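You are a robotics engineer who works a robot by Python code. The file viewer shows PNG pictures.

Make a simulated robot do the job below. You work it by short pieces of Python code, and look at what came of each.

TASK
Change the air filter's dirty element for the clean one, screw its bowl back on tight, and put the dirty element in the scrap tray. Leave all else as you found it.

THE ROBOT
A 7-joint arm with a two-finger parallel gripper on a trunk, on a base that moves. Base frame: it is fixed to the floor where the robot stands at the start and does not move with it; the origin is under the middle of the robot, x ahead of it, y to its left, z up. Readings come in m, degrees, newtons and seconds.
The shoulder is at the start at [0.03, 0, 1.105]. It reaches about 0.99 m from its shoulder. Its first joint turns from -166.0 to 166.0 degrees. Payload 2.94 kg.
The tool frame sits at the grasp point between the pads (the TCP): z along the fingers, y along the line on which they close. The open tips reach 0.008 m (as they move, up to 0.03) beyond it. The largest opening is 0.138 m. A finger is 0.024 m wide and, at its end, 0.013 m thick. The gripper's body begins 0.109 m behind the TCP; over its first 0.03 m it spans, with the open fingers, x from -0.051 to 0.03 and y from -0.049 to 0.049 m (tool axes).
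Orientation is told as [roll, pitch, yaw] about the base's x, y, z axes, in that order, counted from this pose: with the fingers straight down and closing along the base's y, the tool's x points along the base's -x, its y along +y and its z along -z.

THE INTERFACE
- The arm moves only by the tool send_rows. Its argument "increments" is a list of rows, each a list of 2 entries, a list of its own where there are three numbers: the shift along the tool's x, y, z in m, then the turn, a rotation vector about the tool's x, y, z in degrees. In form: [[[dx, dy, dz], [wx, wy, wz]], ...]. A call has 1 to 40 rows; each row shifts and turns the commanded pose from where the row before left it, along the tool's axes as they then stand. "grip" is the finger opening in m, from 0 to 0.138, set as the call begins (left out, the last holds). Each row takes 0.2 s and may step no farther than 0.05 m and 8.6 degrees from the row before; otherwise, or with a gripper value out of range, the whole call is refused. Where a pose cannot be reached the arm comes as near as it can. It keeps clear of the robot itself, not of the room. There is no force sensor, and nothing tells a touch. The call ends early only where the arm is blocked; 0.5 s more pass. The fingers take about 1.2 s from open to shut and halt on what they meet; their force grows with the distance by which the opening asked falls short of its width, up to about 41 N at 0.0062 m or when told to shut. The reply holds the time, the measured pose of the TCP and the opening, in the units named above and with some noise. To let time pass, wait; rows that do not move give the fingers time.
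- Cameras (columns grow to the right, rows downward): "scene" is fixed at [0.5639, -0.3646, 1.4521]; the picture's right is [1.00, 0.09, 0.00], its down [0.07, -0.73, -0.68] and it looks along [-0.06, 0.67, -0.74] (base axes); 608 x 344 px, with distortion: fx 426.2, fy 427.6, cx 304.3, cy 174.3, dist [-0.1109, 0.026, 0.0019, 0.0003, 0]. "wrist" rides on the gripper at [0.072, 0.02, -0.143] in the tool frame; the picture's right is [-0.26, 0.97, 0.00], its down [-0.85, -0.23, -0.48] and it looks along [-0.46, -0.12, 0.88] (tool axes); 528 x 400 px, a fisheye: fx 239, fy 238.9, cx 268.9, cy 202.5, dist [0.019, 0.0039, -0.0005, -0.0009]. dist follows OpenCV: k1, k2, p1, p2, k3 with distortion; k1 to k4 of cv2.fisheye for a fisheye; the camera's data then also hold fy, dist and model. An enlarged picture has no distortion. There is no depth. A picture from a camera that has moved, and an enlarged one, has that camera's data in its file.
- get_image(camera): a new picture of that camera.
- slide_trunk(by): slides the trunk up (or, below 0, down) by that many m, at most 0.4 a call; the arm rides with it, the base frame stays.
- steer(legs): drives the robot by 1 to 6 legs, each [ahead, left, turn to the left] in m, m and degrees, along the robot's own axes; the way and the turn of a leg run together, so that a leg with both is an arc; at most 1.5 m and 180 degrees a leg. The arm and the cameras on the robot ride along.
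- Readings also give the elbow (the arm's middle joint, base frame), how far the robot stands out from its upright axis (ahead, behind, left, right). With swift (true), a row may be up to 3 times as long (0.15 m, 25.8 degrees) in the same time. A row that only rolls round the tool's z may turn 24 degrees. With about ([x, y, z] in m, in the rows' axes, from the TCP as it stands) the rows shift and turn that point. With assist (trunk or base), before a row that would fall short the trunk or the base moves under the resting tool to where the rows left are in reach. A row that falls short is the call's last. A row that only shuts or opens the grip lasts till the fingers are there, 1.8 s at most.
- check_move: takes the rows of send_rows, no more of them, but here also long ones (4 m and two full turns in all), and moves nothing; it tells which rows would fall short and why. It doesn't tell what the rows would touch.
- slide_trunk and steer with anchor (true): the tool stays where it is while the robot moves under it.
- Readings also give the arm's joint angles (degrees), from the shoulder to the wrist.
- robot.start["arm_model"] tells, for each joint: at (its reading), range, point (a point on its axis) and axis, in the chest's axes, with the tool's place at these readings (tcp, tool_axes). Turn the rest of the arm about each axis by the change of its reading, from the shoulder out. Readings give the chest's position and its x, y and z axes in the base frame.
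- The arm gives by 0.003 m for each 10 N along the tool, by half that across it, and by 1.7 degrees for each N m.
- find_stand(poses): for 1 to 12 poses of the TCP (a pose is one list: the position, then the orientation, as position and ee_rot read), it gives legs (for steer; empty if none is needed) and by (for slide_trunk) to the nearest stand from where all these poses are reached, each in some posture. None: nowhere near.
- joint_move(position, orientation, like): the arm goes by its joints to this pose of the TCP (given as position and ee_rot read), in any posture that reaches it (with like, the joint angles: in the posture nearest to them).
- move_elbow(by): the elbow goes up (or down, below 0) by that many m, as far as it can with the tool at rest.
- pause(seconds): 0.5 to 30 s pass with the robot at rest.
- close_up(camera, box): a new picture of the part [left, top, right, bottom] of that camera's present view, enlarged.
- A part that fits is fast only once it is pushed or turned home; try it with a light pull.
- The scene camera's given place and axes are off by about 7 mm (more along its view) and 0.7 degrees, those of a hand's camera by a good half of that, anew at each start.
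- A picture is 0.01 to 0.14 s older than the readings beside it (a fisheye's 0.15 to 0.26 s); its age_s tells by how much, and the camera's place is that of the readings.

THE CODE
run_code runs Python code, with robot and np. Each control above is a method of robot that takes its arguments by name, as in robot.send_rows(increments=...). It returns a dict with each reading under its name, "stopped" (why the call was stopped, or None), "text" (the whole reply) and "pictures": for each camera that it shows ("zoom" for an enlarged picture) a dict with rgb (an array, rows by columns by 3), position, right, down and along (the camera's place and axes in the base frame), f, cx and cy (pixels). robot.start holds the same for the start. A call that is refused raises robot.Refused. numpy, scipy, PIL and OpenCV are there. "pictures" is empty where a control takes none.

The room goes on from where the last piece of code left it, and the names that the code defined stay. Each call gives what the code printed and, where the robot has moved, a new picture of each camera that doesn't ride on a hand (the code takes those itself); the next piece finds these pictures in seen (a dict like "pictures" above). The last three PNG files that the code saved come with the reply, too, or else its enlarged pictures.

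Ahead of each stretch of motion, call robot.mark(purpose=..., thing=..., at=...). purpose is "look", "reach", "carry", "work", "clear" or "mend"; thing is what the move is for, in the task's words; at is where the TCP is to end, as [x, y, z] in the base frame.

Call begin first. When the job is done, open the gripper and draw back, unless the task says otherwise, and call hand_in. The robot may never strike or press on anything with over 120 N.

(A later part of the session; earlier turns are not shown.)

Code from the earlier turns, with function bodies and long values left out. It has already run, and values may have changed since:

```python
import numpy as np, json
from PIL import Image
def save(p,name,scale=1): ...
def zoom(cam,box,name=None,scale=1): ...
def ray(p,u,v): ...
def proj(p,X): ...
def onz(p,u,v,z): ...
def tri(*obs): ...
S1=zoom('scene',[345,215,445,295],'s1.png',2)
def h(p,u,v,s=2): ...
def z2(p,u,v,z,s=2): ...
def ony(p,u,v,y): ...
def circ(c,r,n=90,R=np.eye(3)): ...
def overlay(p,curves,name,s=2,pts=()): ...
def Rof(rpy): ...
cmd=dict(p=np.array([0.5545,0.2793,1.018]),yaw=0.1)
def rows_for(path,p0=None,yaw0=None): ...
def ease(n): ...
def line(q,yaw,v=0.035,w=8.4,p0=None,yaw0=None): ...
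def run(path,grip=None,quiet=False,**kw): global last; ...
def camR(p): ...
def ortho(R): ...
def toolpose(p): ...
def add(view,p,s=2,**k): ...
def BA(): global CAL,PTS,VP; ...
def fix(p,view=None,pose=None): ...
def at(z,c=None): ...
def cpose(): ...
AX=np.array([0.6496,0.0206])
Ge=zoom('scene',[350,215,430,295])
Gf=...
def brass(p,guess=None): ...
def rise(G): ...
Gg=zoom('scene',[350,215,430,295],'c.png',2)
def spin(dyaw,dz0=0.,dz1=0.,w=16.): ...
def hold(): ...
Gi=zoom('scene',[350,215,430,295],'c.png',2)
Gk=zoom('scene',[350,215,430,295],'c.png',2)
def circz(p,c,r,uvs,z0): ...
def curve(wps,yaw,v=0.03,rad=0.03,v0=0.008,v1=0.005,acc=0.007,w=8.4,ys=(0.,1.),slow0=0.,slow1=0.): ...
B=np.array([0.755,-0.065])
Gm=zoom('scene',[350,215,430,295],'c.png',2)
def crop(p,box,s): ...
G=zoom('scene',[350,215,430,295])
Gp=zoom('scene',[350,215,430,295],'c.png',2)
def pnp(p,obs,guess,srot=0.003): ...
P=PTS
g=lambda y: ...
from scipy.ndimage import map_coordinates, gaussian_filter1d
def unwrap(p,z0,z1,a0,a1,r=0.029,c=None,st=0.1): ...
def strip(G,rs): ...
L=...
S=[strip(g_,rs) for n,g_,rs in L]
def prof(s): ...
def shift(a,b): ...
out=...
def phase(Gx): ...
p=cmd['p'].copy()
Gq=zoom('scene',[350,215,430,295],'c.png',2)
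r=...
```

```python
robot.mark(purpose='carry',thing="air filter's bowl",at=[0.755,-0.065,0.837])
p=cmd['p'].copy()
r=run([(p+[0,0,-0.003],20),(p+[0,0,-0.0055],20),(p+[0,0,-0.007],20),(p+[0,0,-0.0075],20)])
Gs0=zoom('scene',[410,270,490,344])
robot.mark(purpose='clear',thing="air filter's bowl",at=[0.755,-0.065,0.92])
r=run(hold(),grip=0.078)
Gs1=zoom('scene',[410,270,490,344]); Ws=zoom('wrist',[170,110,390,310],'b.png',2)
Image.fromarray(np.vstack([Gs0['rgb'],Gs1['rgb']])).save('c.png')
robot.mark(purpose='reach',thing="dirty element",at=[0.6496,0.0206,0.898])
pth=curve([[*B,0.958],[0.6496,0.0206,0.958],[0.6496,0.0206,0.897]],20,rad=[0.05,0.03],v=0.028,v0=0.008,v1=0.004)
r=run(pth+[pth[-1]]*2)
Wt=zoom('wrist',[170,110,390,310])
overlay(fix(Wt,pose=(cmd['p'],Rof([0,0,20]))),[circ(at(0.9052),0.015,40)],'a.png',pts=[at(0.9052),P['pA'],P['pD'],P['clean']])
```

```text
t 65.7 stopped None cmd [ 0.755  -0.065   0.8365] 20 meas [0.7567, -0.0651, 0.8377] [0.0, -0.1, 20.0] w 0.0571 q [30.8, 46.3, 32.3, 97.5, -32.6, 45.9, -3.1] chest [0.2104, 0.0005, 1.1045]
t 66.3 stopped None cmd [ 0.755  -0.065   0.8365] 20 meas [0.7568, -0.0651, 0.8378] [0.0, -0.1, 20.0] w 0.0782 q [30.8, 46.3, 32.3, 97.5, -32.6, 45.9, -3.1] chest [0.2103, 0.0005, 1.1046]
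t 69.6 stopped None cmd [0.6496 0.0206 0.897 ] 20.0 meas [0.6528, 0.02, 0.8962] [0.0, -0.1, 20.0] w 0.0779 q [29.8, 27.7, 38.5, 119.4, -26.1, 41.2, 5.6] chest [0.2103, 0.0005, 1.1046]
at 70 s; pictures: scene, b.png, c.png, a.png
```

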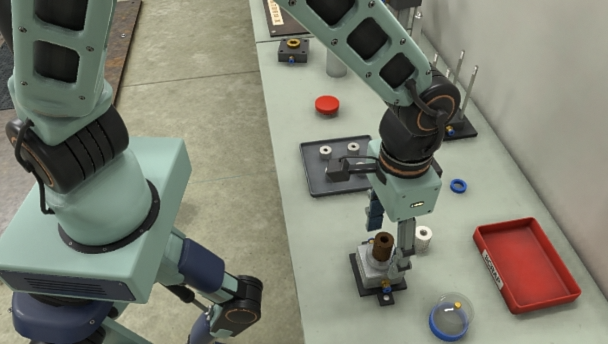

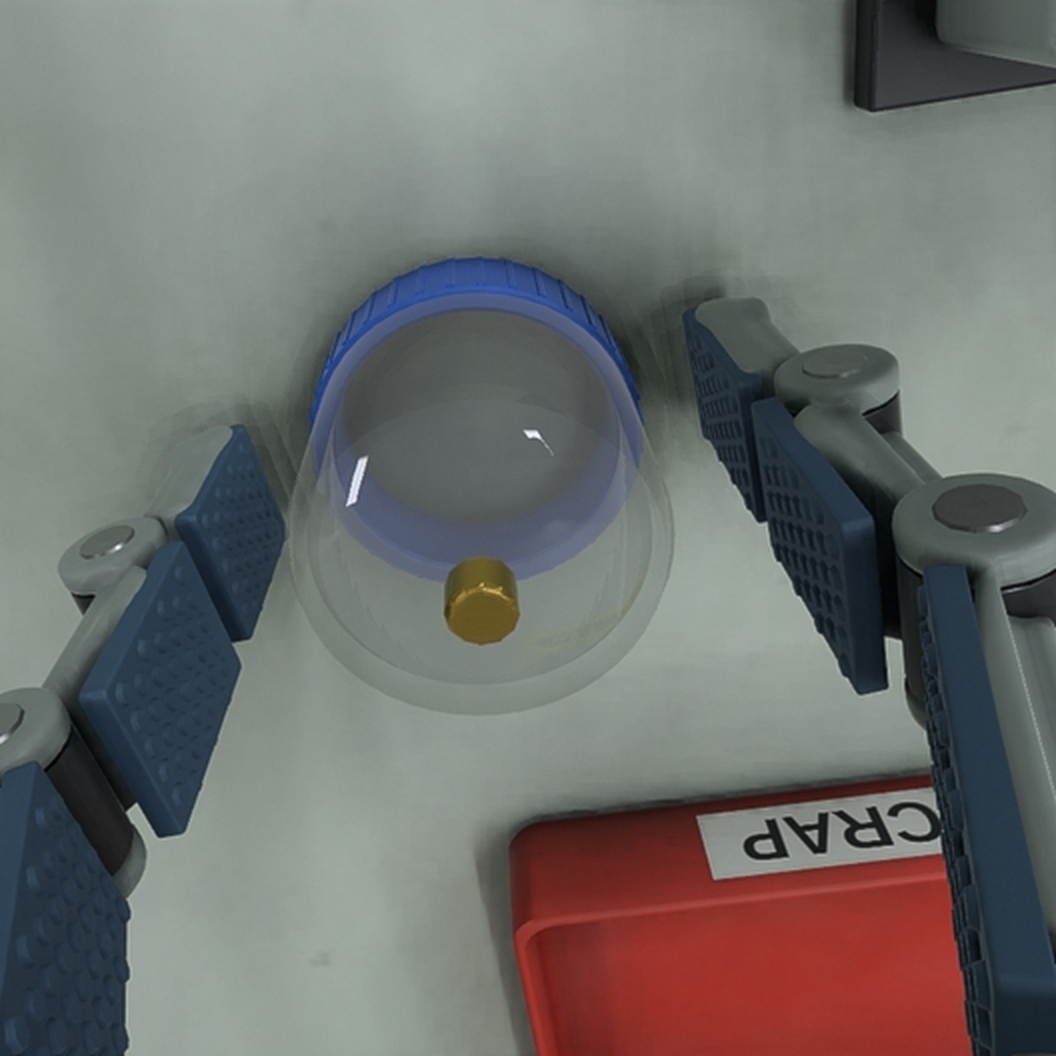

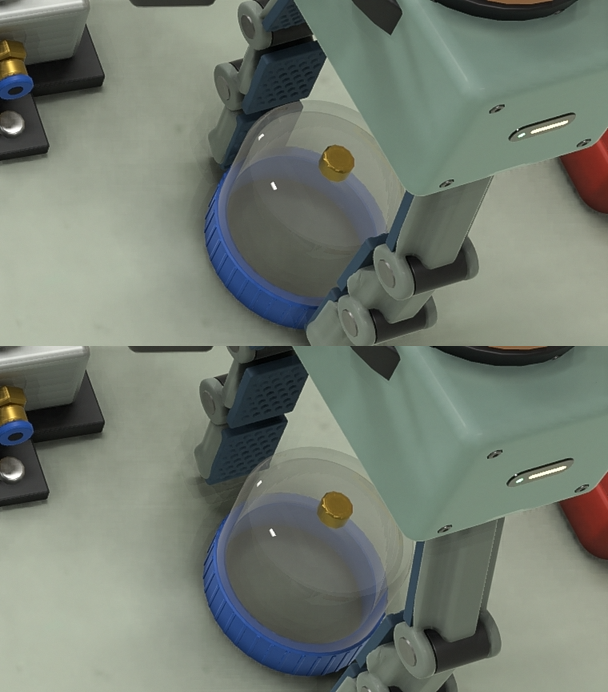

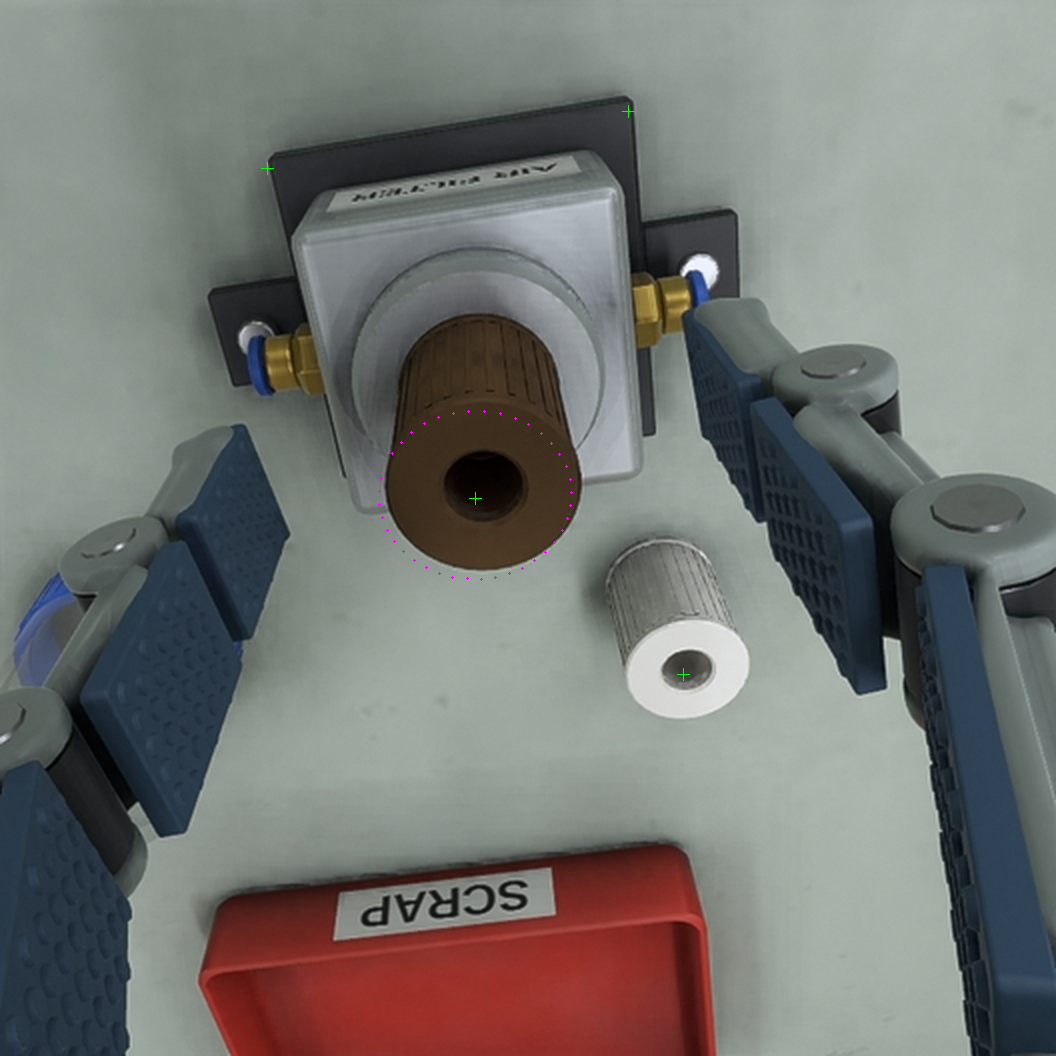

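```python
t,e,_=pnp(Wt,[(P['pD'],(271,158)),(P['pA'],(632,101)),(P['dirty'],(486,486)),(P['clean'],(688,669))],(cmd['p'],Rof([0,0,20])))
print(t,e,_)
cmd['p']=t.copy()
tgt=np.array([0.6497,0.0206,t[2]])
robot.mark(purpose='reach',thing="dirty element",at=list(map(float,tgt)))
r=run([(tgt,20)]*7,grip=0.0)
Wu=zoom('wrist',[170,110,390,310],'a.png',2)
Gu=zoom('scene',[350,215,430,295],'c.png',2)
```

```text
[0.6521 0.0196 0.8968] [ 0.264   0.1061 20.0623] 1.4
t 71.0 stopped None cmd [0.6497 0.0206 0.8968] 20 meas [0.6488, 0.0216, 0.8954] [0.0, -0.1, 20.0] w 0.0288 q [29.8, 27.4, 38.6, 120.0, -25.9, 40.9, 5.8] chest [0.2103, 0.0005, 1.1046]
at 71 s; pictures: scene, a.png, c.png
```

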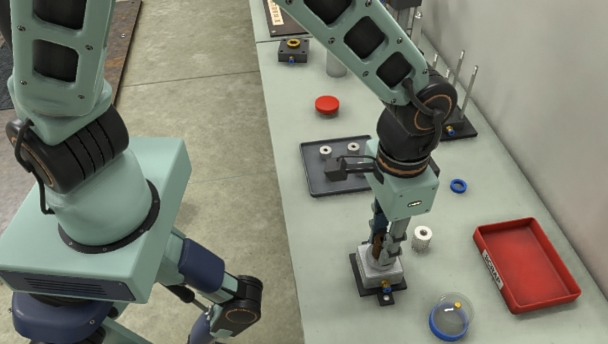

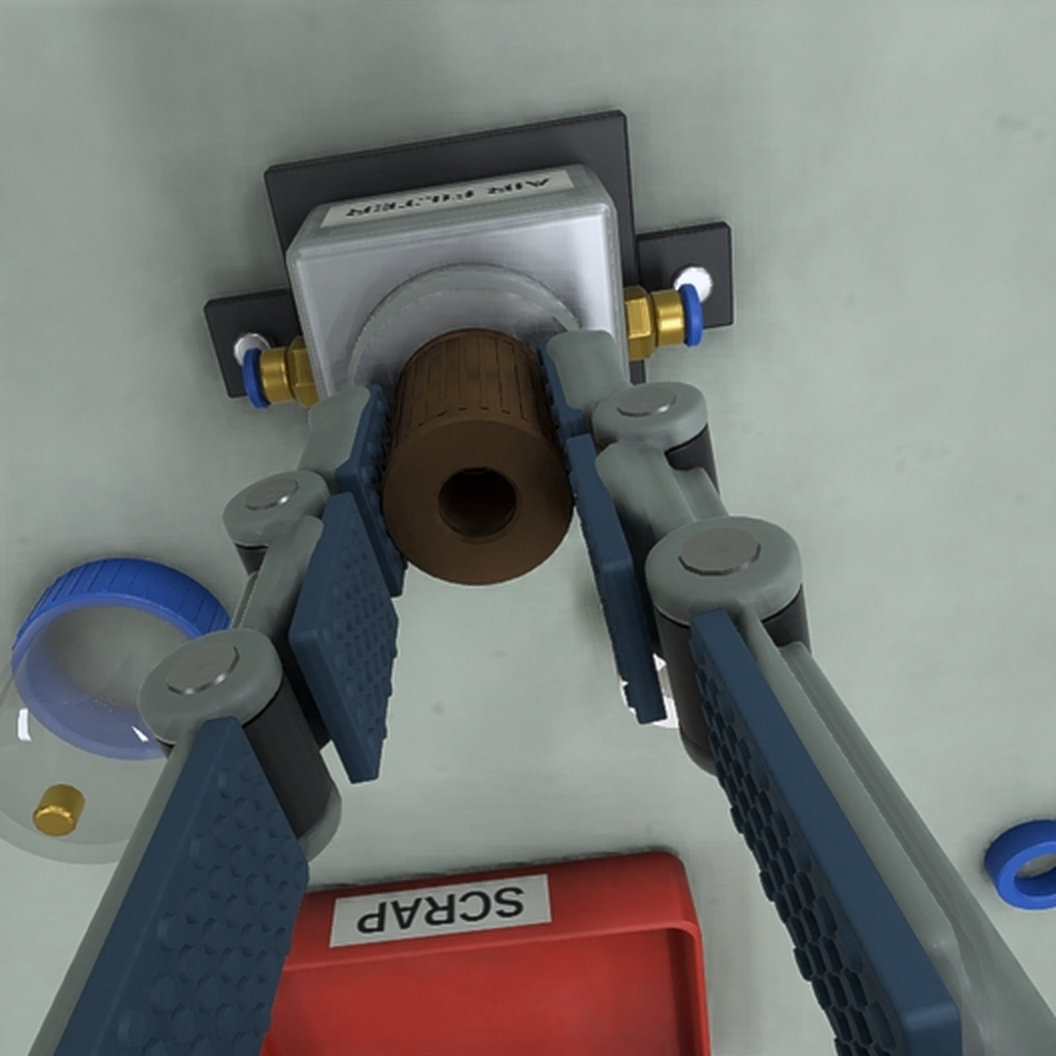

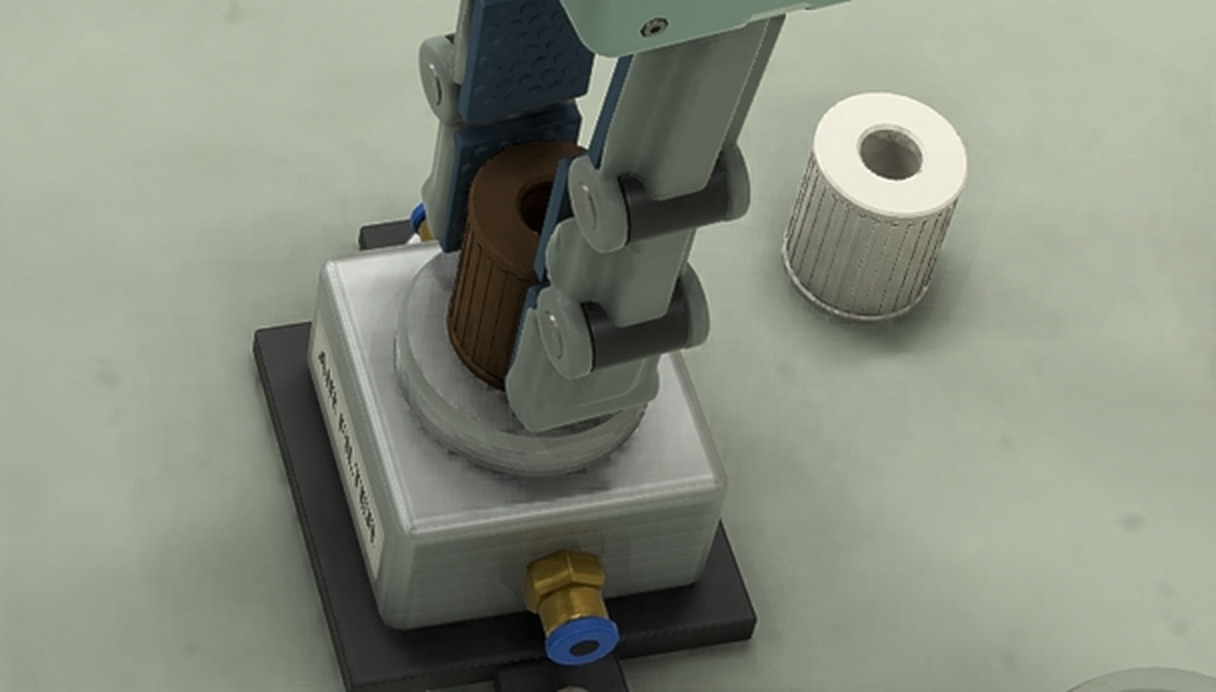

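```python
print(pnp(Wu,[(P['pD'],(265,172)),(P['pA'],(624,115)),(P['dirty'],(478,503))],(cmd['p'],Rof([0,0,20]))))
robot.mark(purpose='work',thing="dirty element",at=[0.6497,0.0206,0.906])
pth=line(cmd['p']+[0,0,0.009],20,v=0.003)
r=run(pth+[pth[-1]])
Wv=zoom('wrist',[170,110,390,310],'a.png',2)
Gv=zoom('scene',[350,215,430,295],'c.png',2)
```

```text
(array([0.6489, 0.0205, 0.8974]), array([ 0.2784, -0.0747, 19.7489]), np.float64(1.2))
t 72.1 stopped None cmd [0.6497 0.0206 0.9058] 20.0 meas [0.6492, 0.0219, 0.9041] [0.0, -0.1, 20.0] w 0.0288 q [30.6, 26.2, 39.4, 119.8, -24.8, 42.0, 4.8] chest [0.2104, 0.0005, 1.1046]
at 72 s; pictures: scene, a.png, c.png
```

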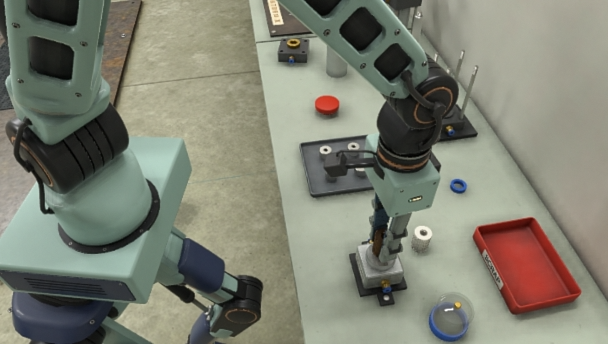

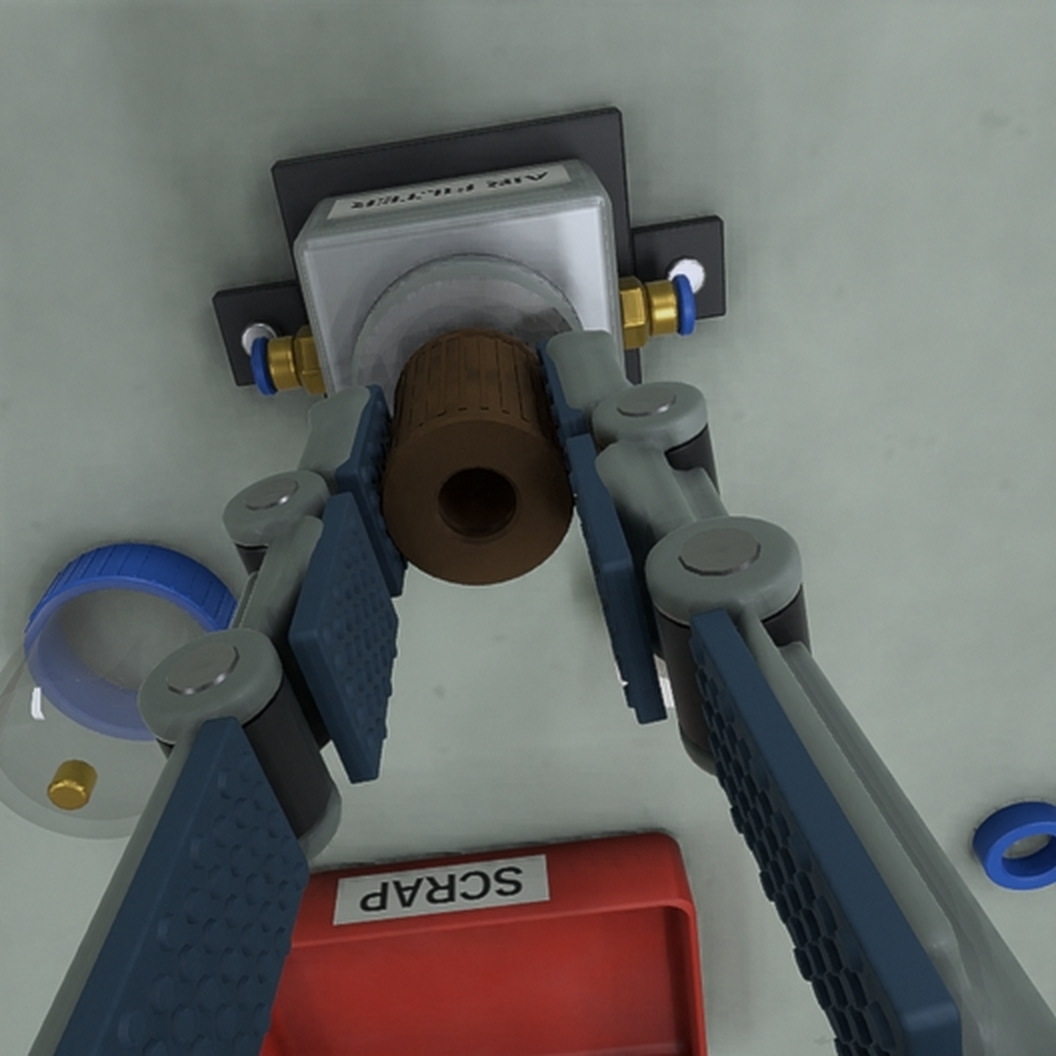

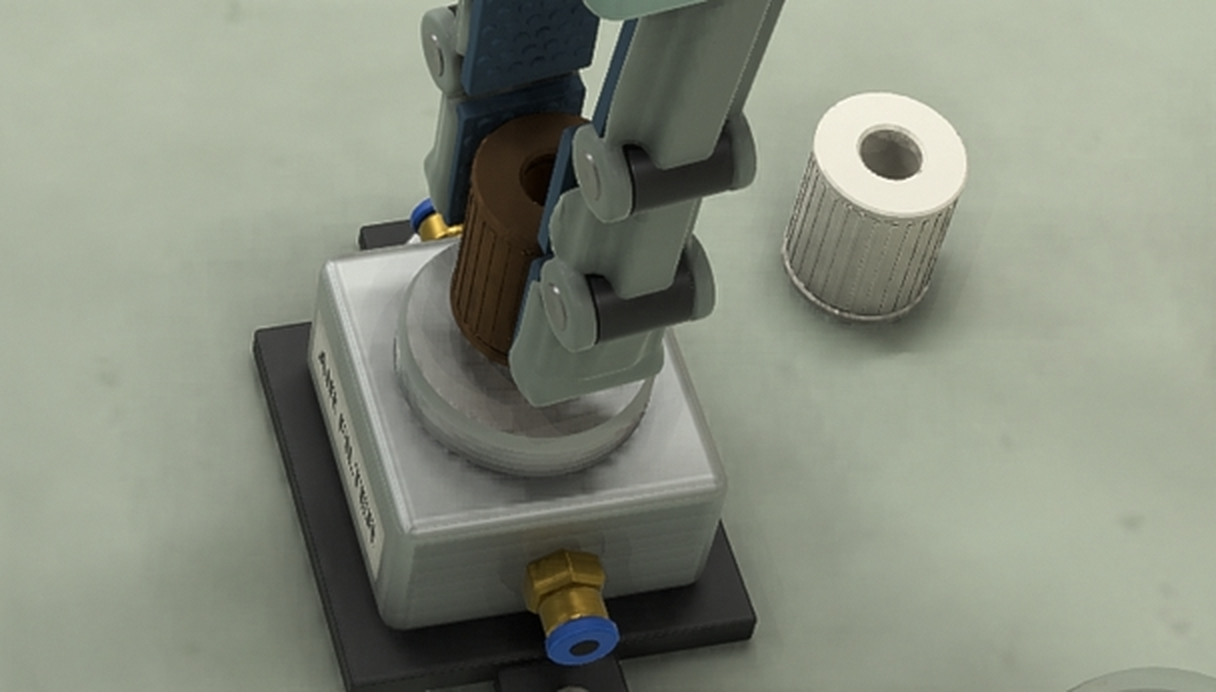

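```python
cmd['p']=np.array([0.6492,0.0206,0.9058])
TR=np.array([0.892,0.042])
robot.mark(purpose='carry',thing="dirty element",at=[0.892,0.042,0.843])
pth=curve([[0.6492,0.0206,0.965],[*TR,0.935],[*TR,0.8425]],15,rad=[0.025,0.05],v=0.033,v0=0.006,slow0=0.018,v1=0.003,slow1=0.003,ys=(0.2,0.9))
print(len(pth)); ck=robot.check_move(increments=rows_for(pth)); print(ck['text'])
if 'every row' in ck['text']:
    r=run(pth+[pth[-1]])
    Ww=zoom('wrist',[170,110,390,310],'a.png',2)
    Gw=zoom('scene',[455,200,595,320],'b.png',2)
    Gx=zoom('scene',[350,215,430,295],'c.png',2)
```

```text
19
every row is in reach
t 76.2 stopped None cmd [0.892  0.042  0.8425] 15.0 meas [0.8908, 0.0418, 0.8413] [0.2, 0.0, 15.1] w 0.0288 q [11.1, 63.9, 31.2, 58.5, -30.7, 64.8, 3.0] chest [0.2103, 0.0005, 1.1045]
at 76 s; pictures: scene, a.png, b.png, c.png
```

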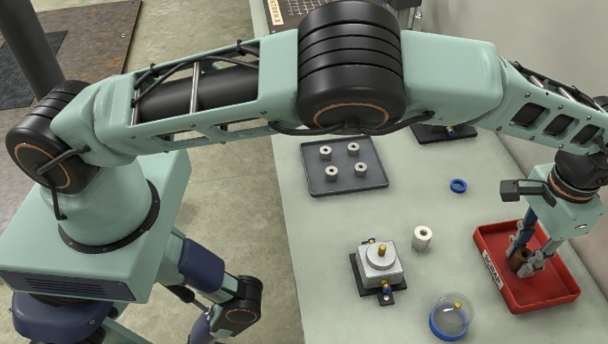

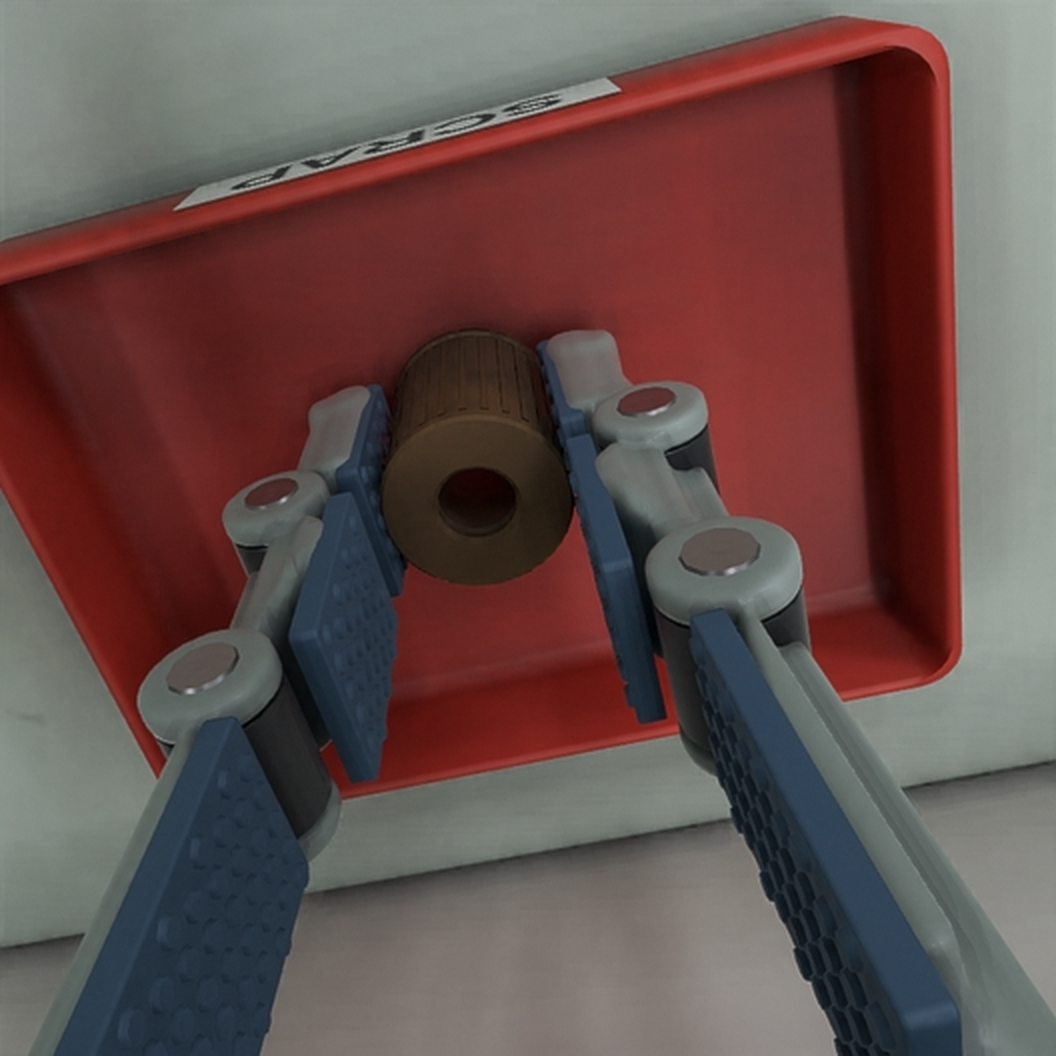

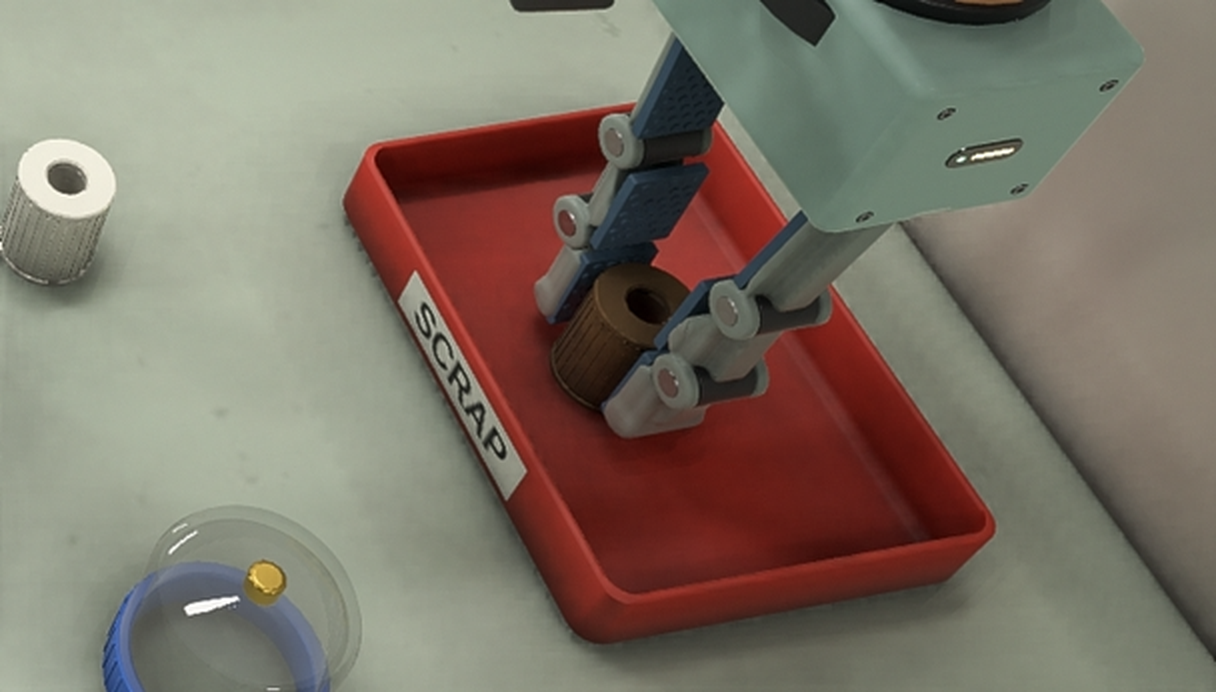

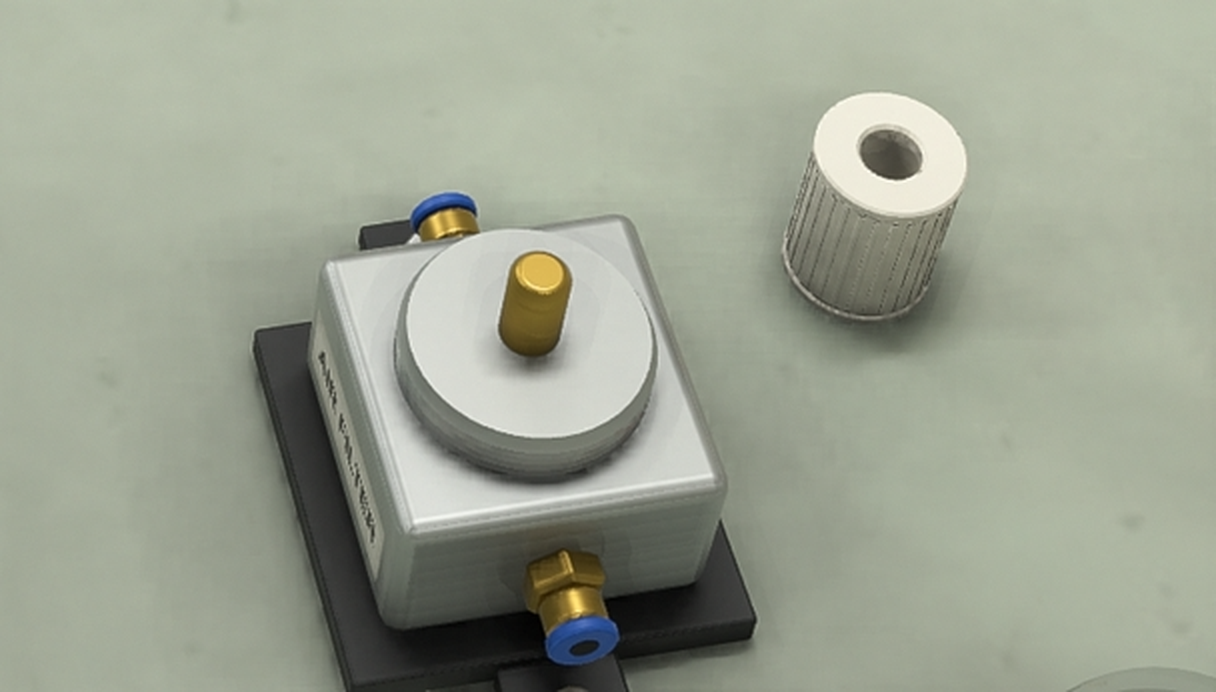

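```python
robot.mark(purpose='clear',thing="dirty element",at=[0.892,0.042,0.90])
r=run(hold(),grip=0.056)
Wy=zoom('wrist',[170,110,390,310],'b.png',2)
CE=P['clean'][:2]
cmd['p']=cmd['p']+[-0.0004,0,-0.0002]
robot.mark(purpose='reach',thing="clean element",at=[0.7263,0.0797,0.840])
pth=curve([[*TR,0.91],[*CE,0.91],[*CE,0.8395]],20,rad=[0.035,0.035],v=0.033,v0=0.008,v1=0.004)
r=run(pth+[pth[-1]]*2)
Wz=zoom('wrist',[170,110,390,310])
overlay(fix(Wz,pose=(cmd['p'],Rof([0,0,20]))),[circ(P['clean'],0.015,40)],'a.png',pts=[P['clean'],P['pB'],P['pC']])
Gz=zoom('scene',[380,200,600,330],'c.png',2)
```

```text
t 77.0 stopped None cmd [0.892  0.042  0.8425] 15.0 meas [0.8909, 0.0417, 0.8413] [0.2, 0.0, 15.1] w 0.0557 q [11.1, 64.0, 31.2, 58.4, -30.7, 64.8, 3.0] chest [0.2103, 0.0005, 1.1045]
t 79.9 stopped None cmd [0.7263 0.0797 0.8395] 20.0 meas [0.7246, 0.083, 0.8397] [-0.1, 0.2, 20.1] w 0.0557 q [15.2, 43.0, 32.6, 103.7, -32.6, 43.1, 15.0] chest [0.2103, -0.0003, 1.1032]
at 80 s; pictures: scene, b.png, a.png, c.png
```

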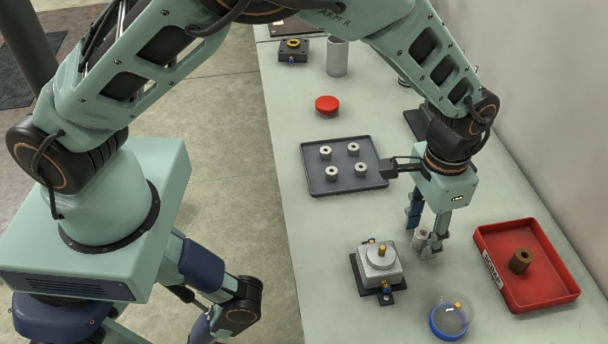

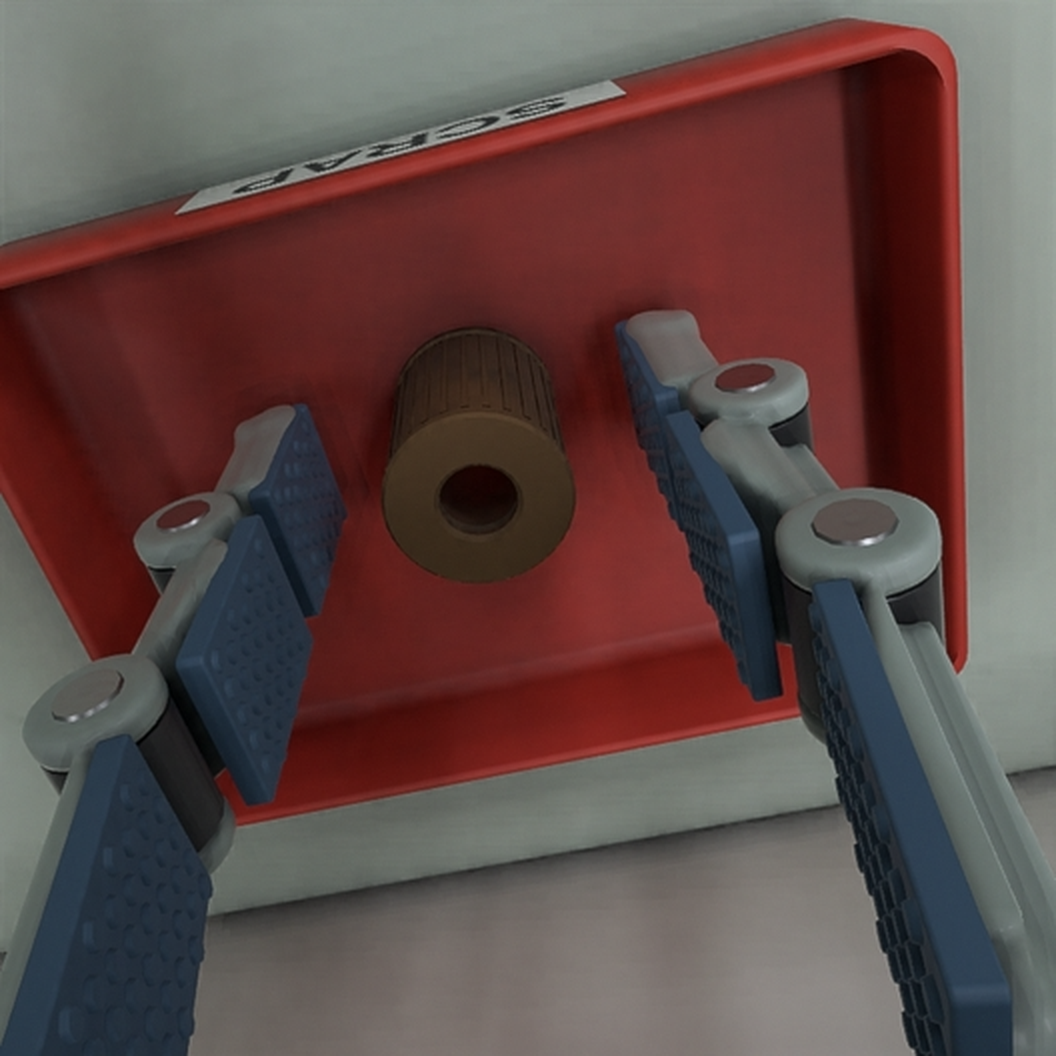

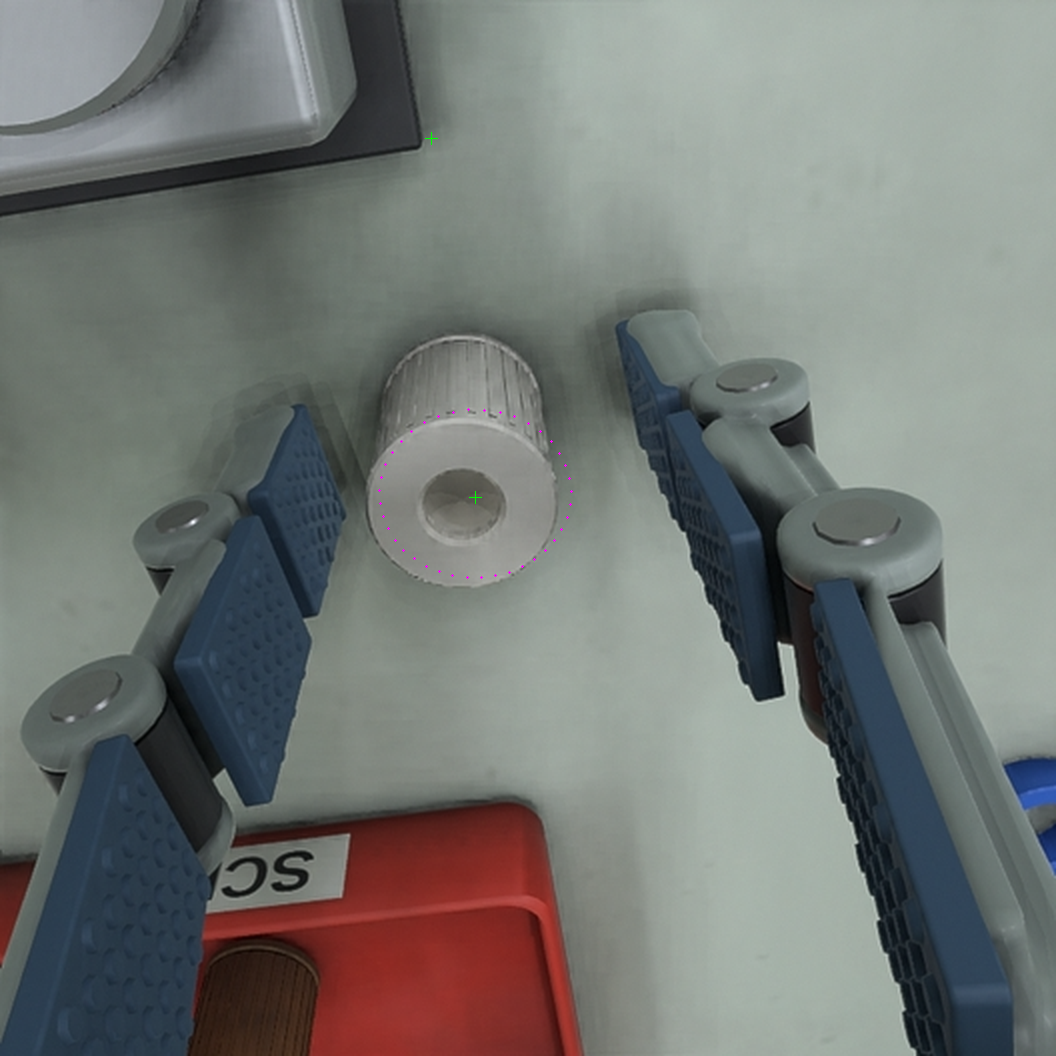

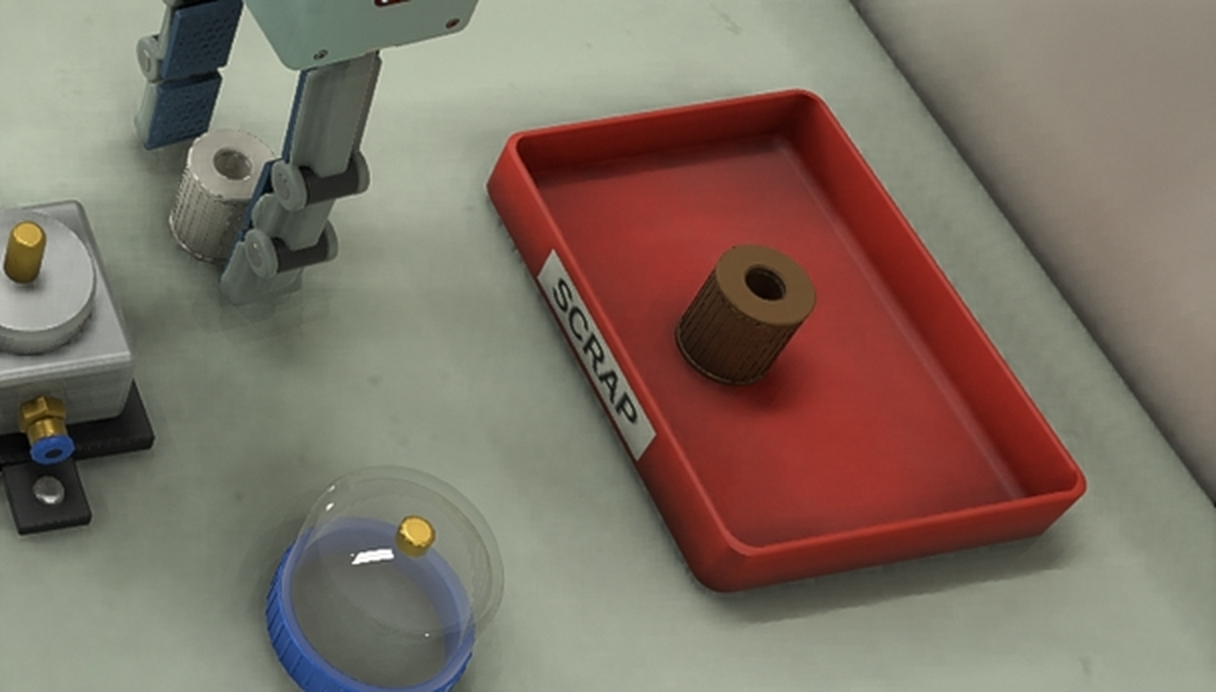

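```python
t,e,_=pnp(Wz,[(P['pC'],(420,147)),(P['clean'],(462,506))],(np.array([0.725,0.082,0.840]),Rof([0,0,20])),srot=0.002)
print(t,e,_)
cmd['p']=t.copy()
tgt=np.r_[CE,t[2]]
robot.mark(purpose='reach',thing="clean element",at=list(map(float,tgt)))
r=run([(tgt,20)]*5,grip=0.0)
Wa1=zoom('wrist',[170,110,390,310],'b.png',2)
Gxf=fix(Gx,'S')
print('spigot top',circz(Gxf,AX,0.00001,[(540,272)],0.88), z2(Gxf,540,272,0.886))
if 0.026<r['width']<0.032:
    robot.mark(purpose='carry',thing="clean element",at=[0.6497,0.0206,0.897])
    pth=curve([[*CE,0.945],[0.6497,0.0206,0.945],[0.6497,0.0206,0.925]],20,rad=[0.04,0.02],v=0.025,v0=0.007,v1=0.003)
    r=run(pth+[pth[-1]]*2)
    Wa2=zoom('wrist',[170,110,390,310])
    overlay(fix(Wa2,pose=(cmd['p'],Rof([0,0,20]))),[],'a.png',pts=[P['pA'],P['pD'],at(0.886)])
    Ga2=zoom('scene',[350,200,430,280],'c.png',2)
```

```text
[0.7247 0.0816 0.8393] [-0.0019  0.0002 20.298 ] 0.0
t 81.0 stopped None cmd [0.7263 0.0797 0.8393] 20 meas [0.7278, 0.0787, 0.8399] [-0.1, 0.1, 20.1] w 0.0282 q [15.5, 43.1, 32.5, 103.4, -32.6, 43.3, 14.6] chest [0.2103, -0.0003, 1.1032]
spigot top [0.8854] [0.6493 0.0203 0.886 ]
t 83.8 stopped None cmd [0.6497 0.0206 0.925 ] 20.0 meas [0.6497, 0.0185, 0.9262] [-0.1, 0.1, 20.1] w 0.0282 q [33.1, 24.4, 41.9, 118.7, -23.0, 45.2, 2.9] chest [0.2106, 0.0009, 1.105]
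at 84 s; pictures: scene, b.png, a.png, c.png
```

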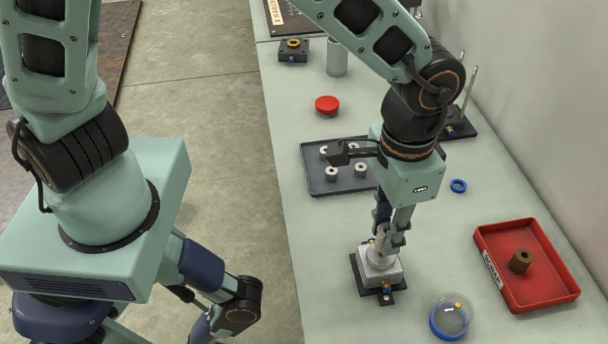

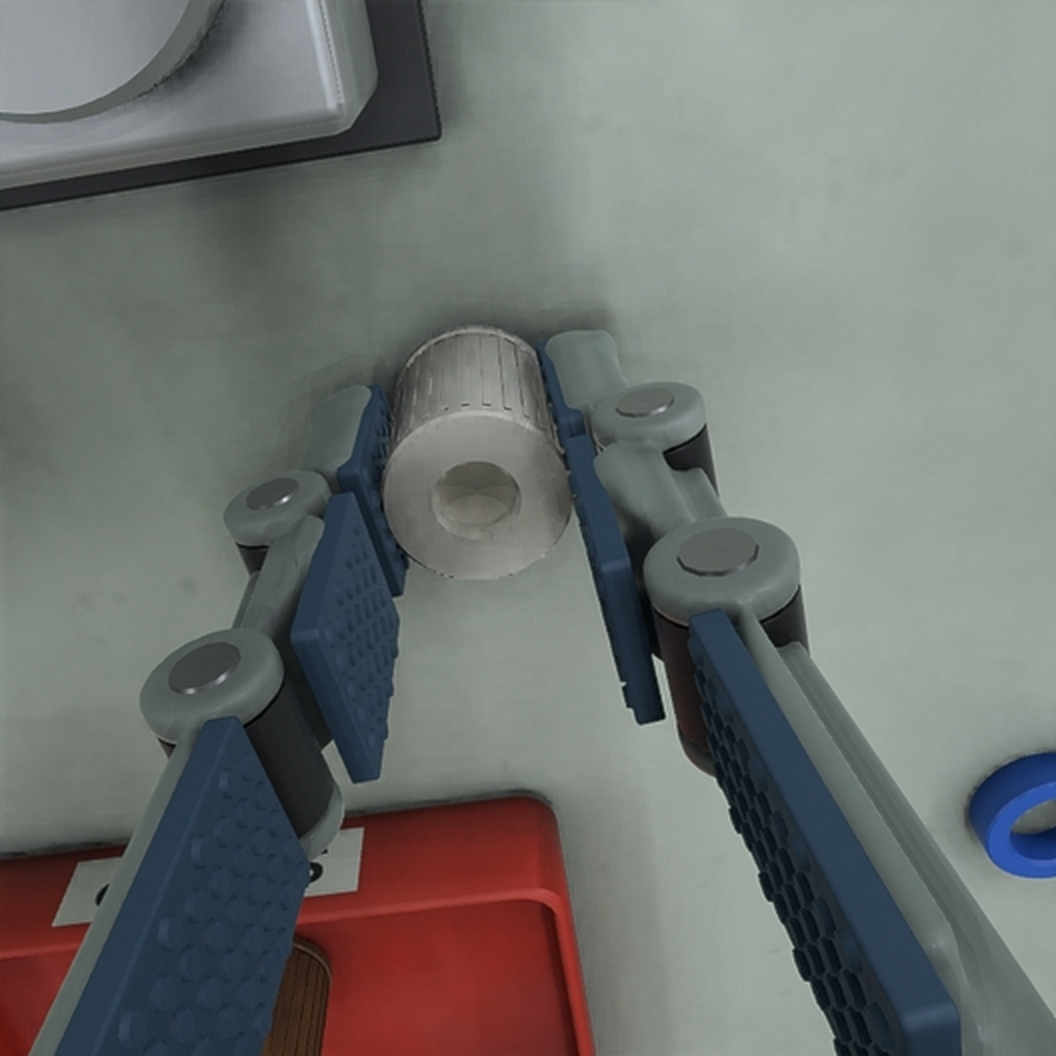

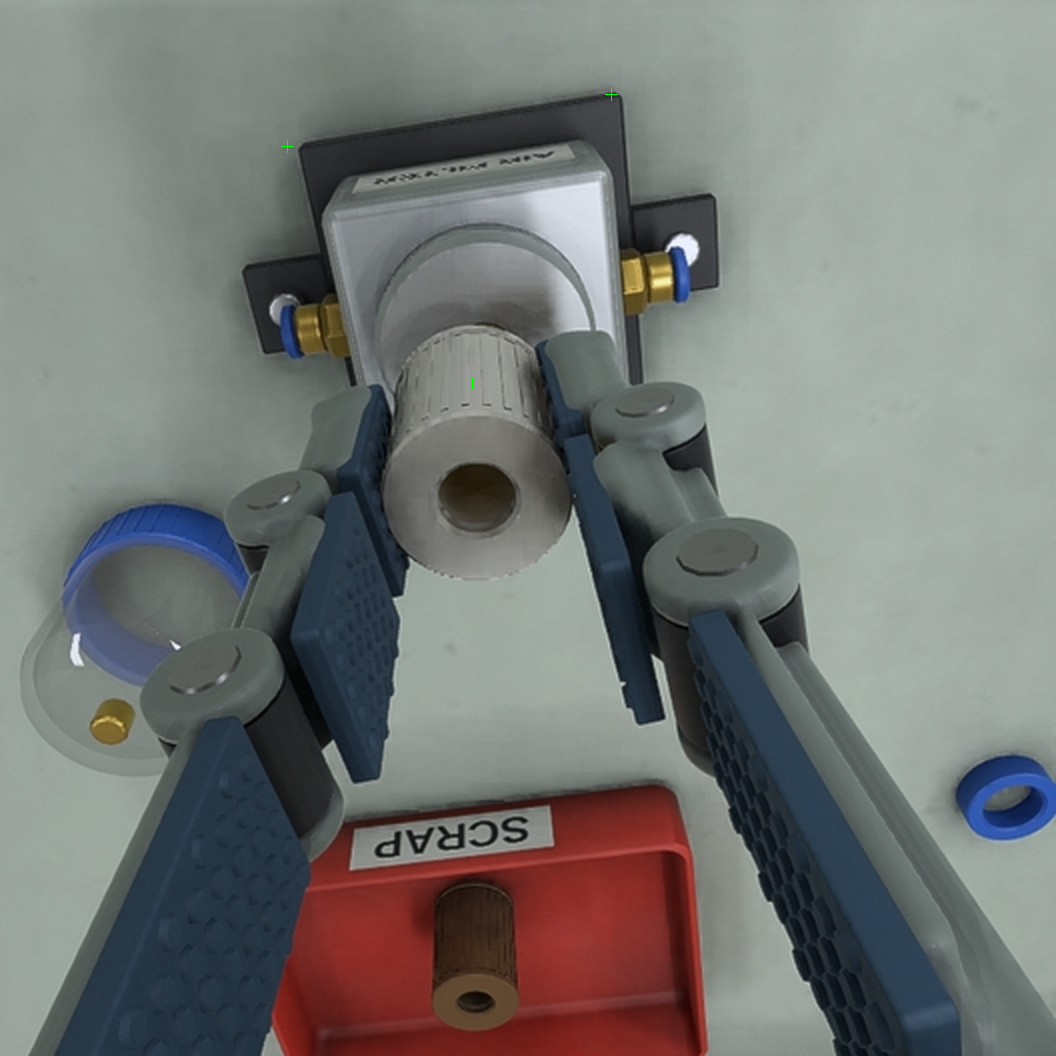

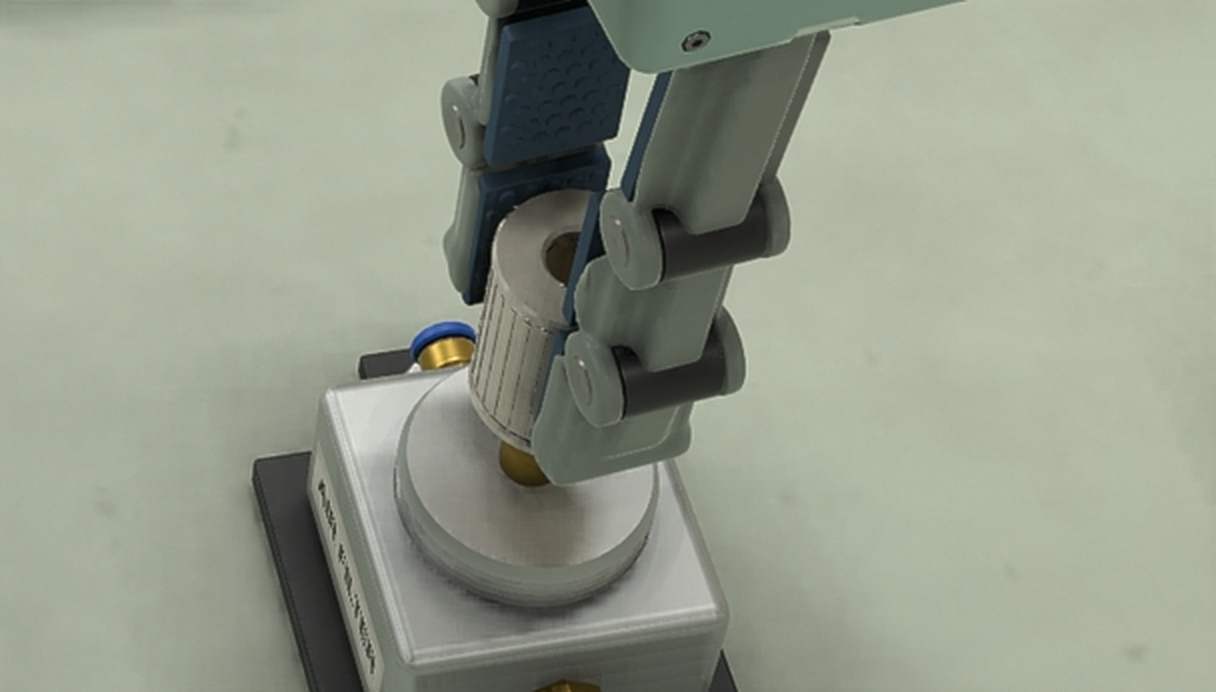

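```python
t,e,_=pnp(Wa2,[(P['pD'],(299,148)),(P['pA'],(621,97)),(P['ring'],(1006,791))],(np.array([0.6497,0.019,0.926]),Rof([0,0,20])),srot=0.002)
print('hand',t,e,_)
pose=(t,Rof(e)); Wa2f=fix(Wa2,pose=pose); Ga2f=fix(Ga2,'S')
X,err=tri(h(Wa2f,477,498),h(Ga2f,571,257)); print('elem top',X,err, X-t)
print('by wrist at z+0.008',z2(Wa2f,477,498,t[2]+0.008)-t)
cvs=[circ(X,0.015,50),circ(X-[0,0,0.0385],0.015,50),circ(at(0.8665),0.0245),circ(at(0.8665),0.006,20)]
overlay(Wa2f,cvs,'a.png',pts=[P['pA'],P['pD'],P['ring']]); overlay(Ga2f,cvs,'b.png')
```

```text
hand [0.6487 0.0178 0.9301] [ 0.0677 -0.1389 20.0169] 2.0
elem top [0.6493 0.0178 0.9349] [0.0009935977056056932, 0.0009935977056059531] [ 0.0007 -0.0001  0.0048]
by wrist at z+0.008 [-0.0001  0.0002  0.008 ]
at 84 s; pictures: a.png, b.png
```

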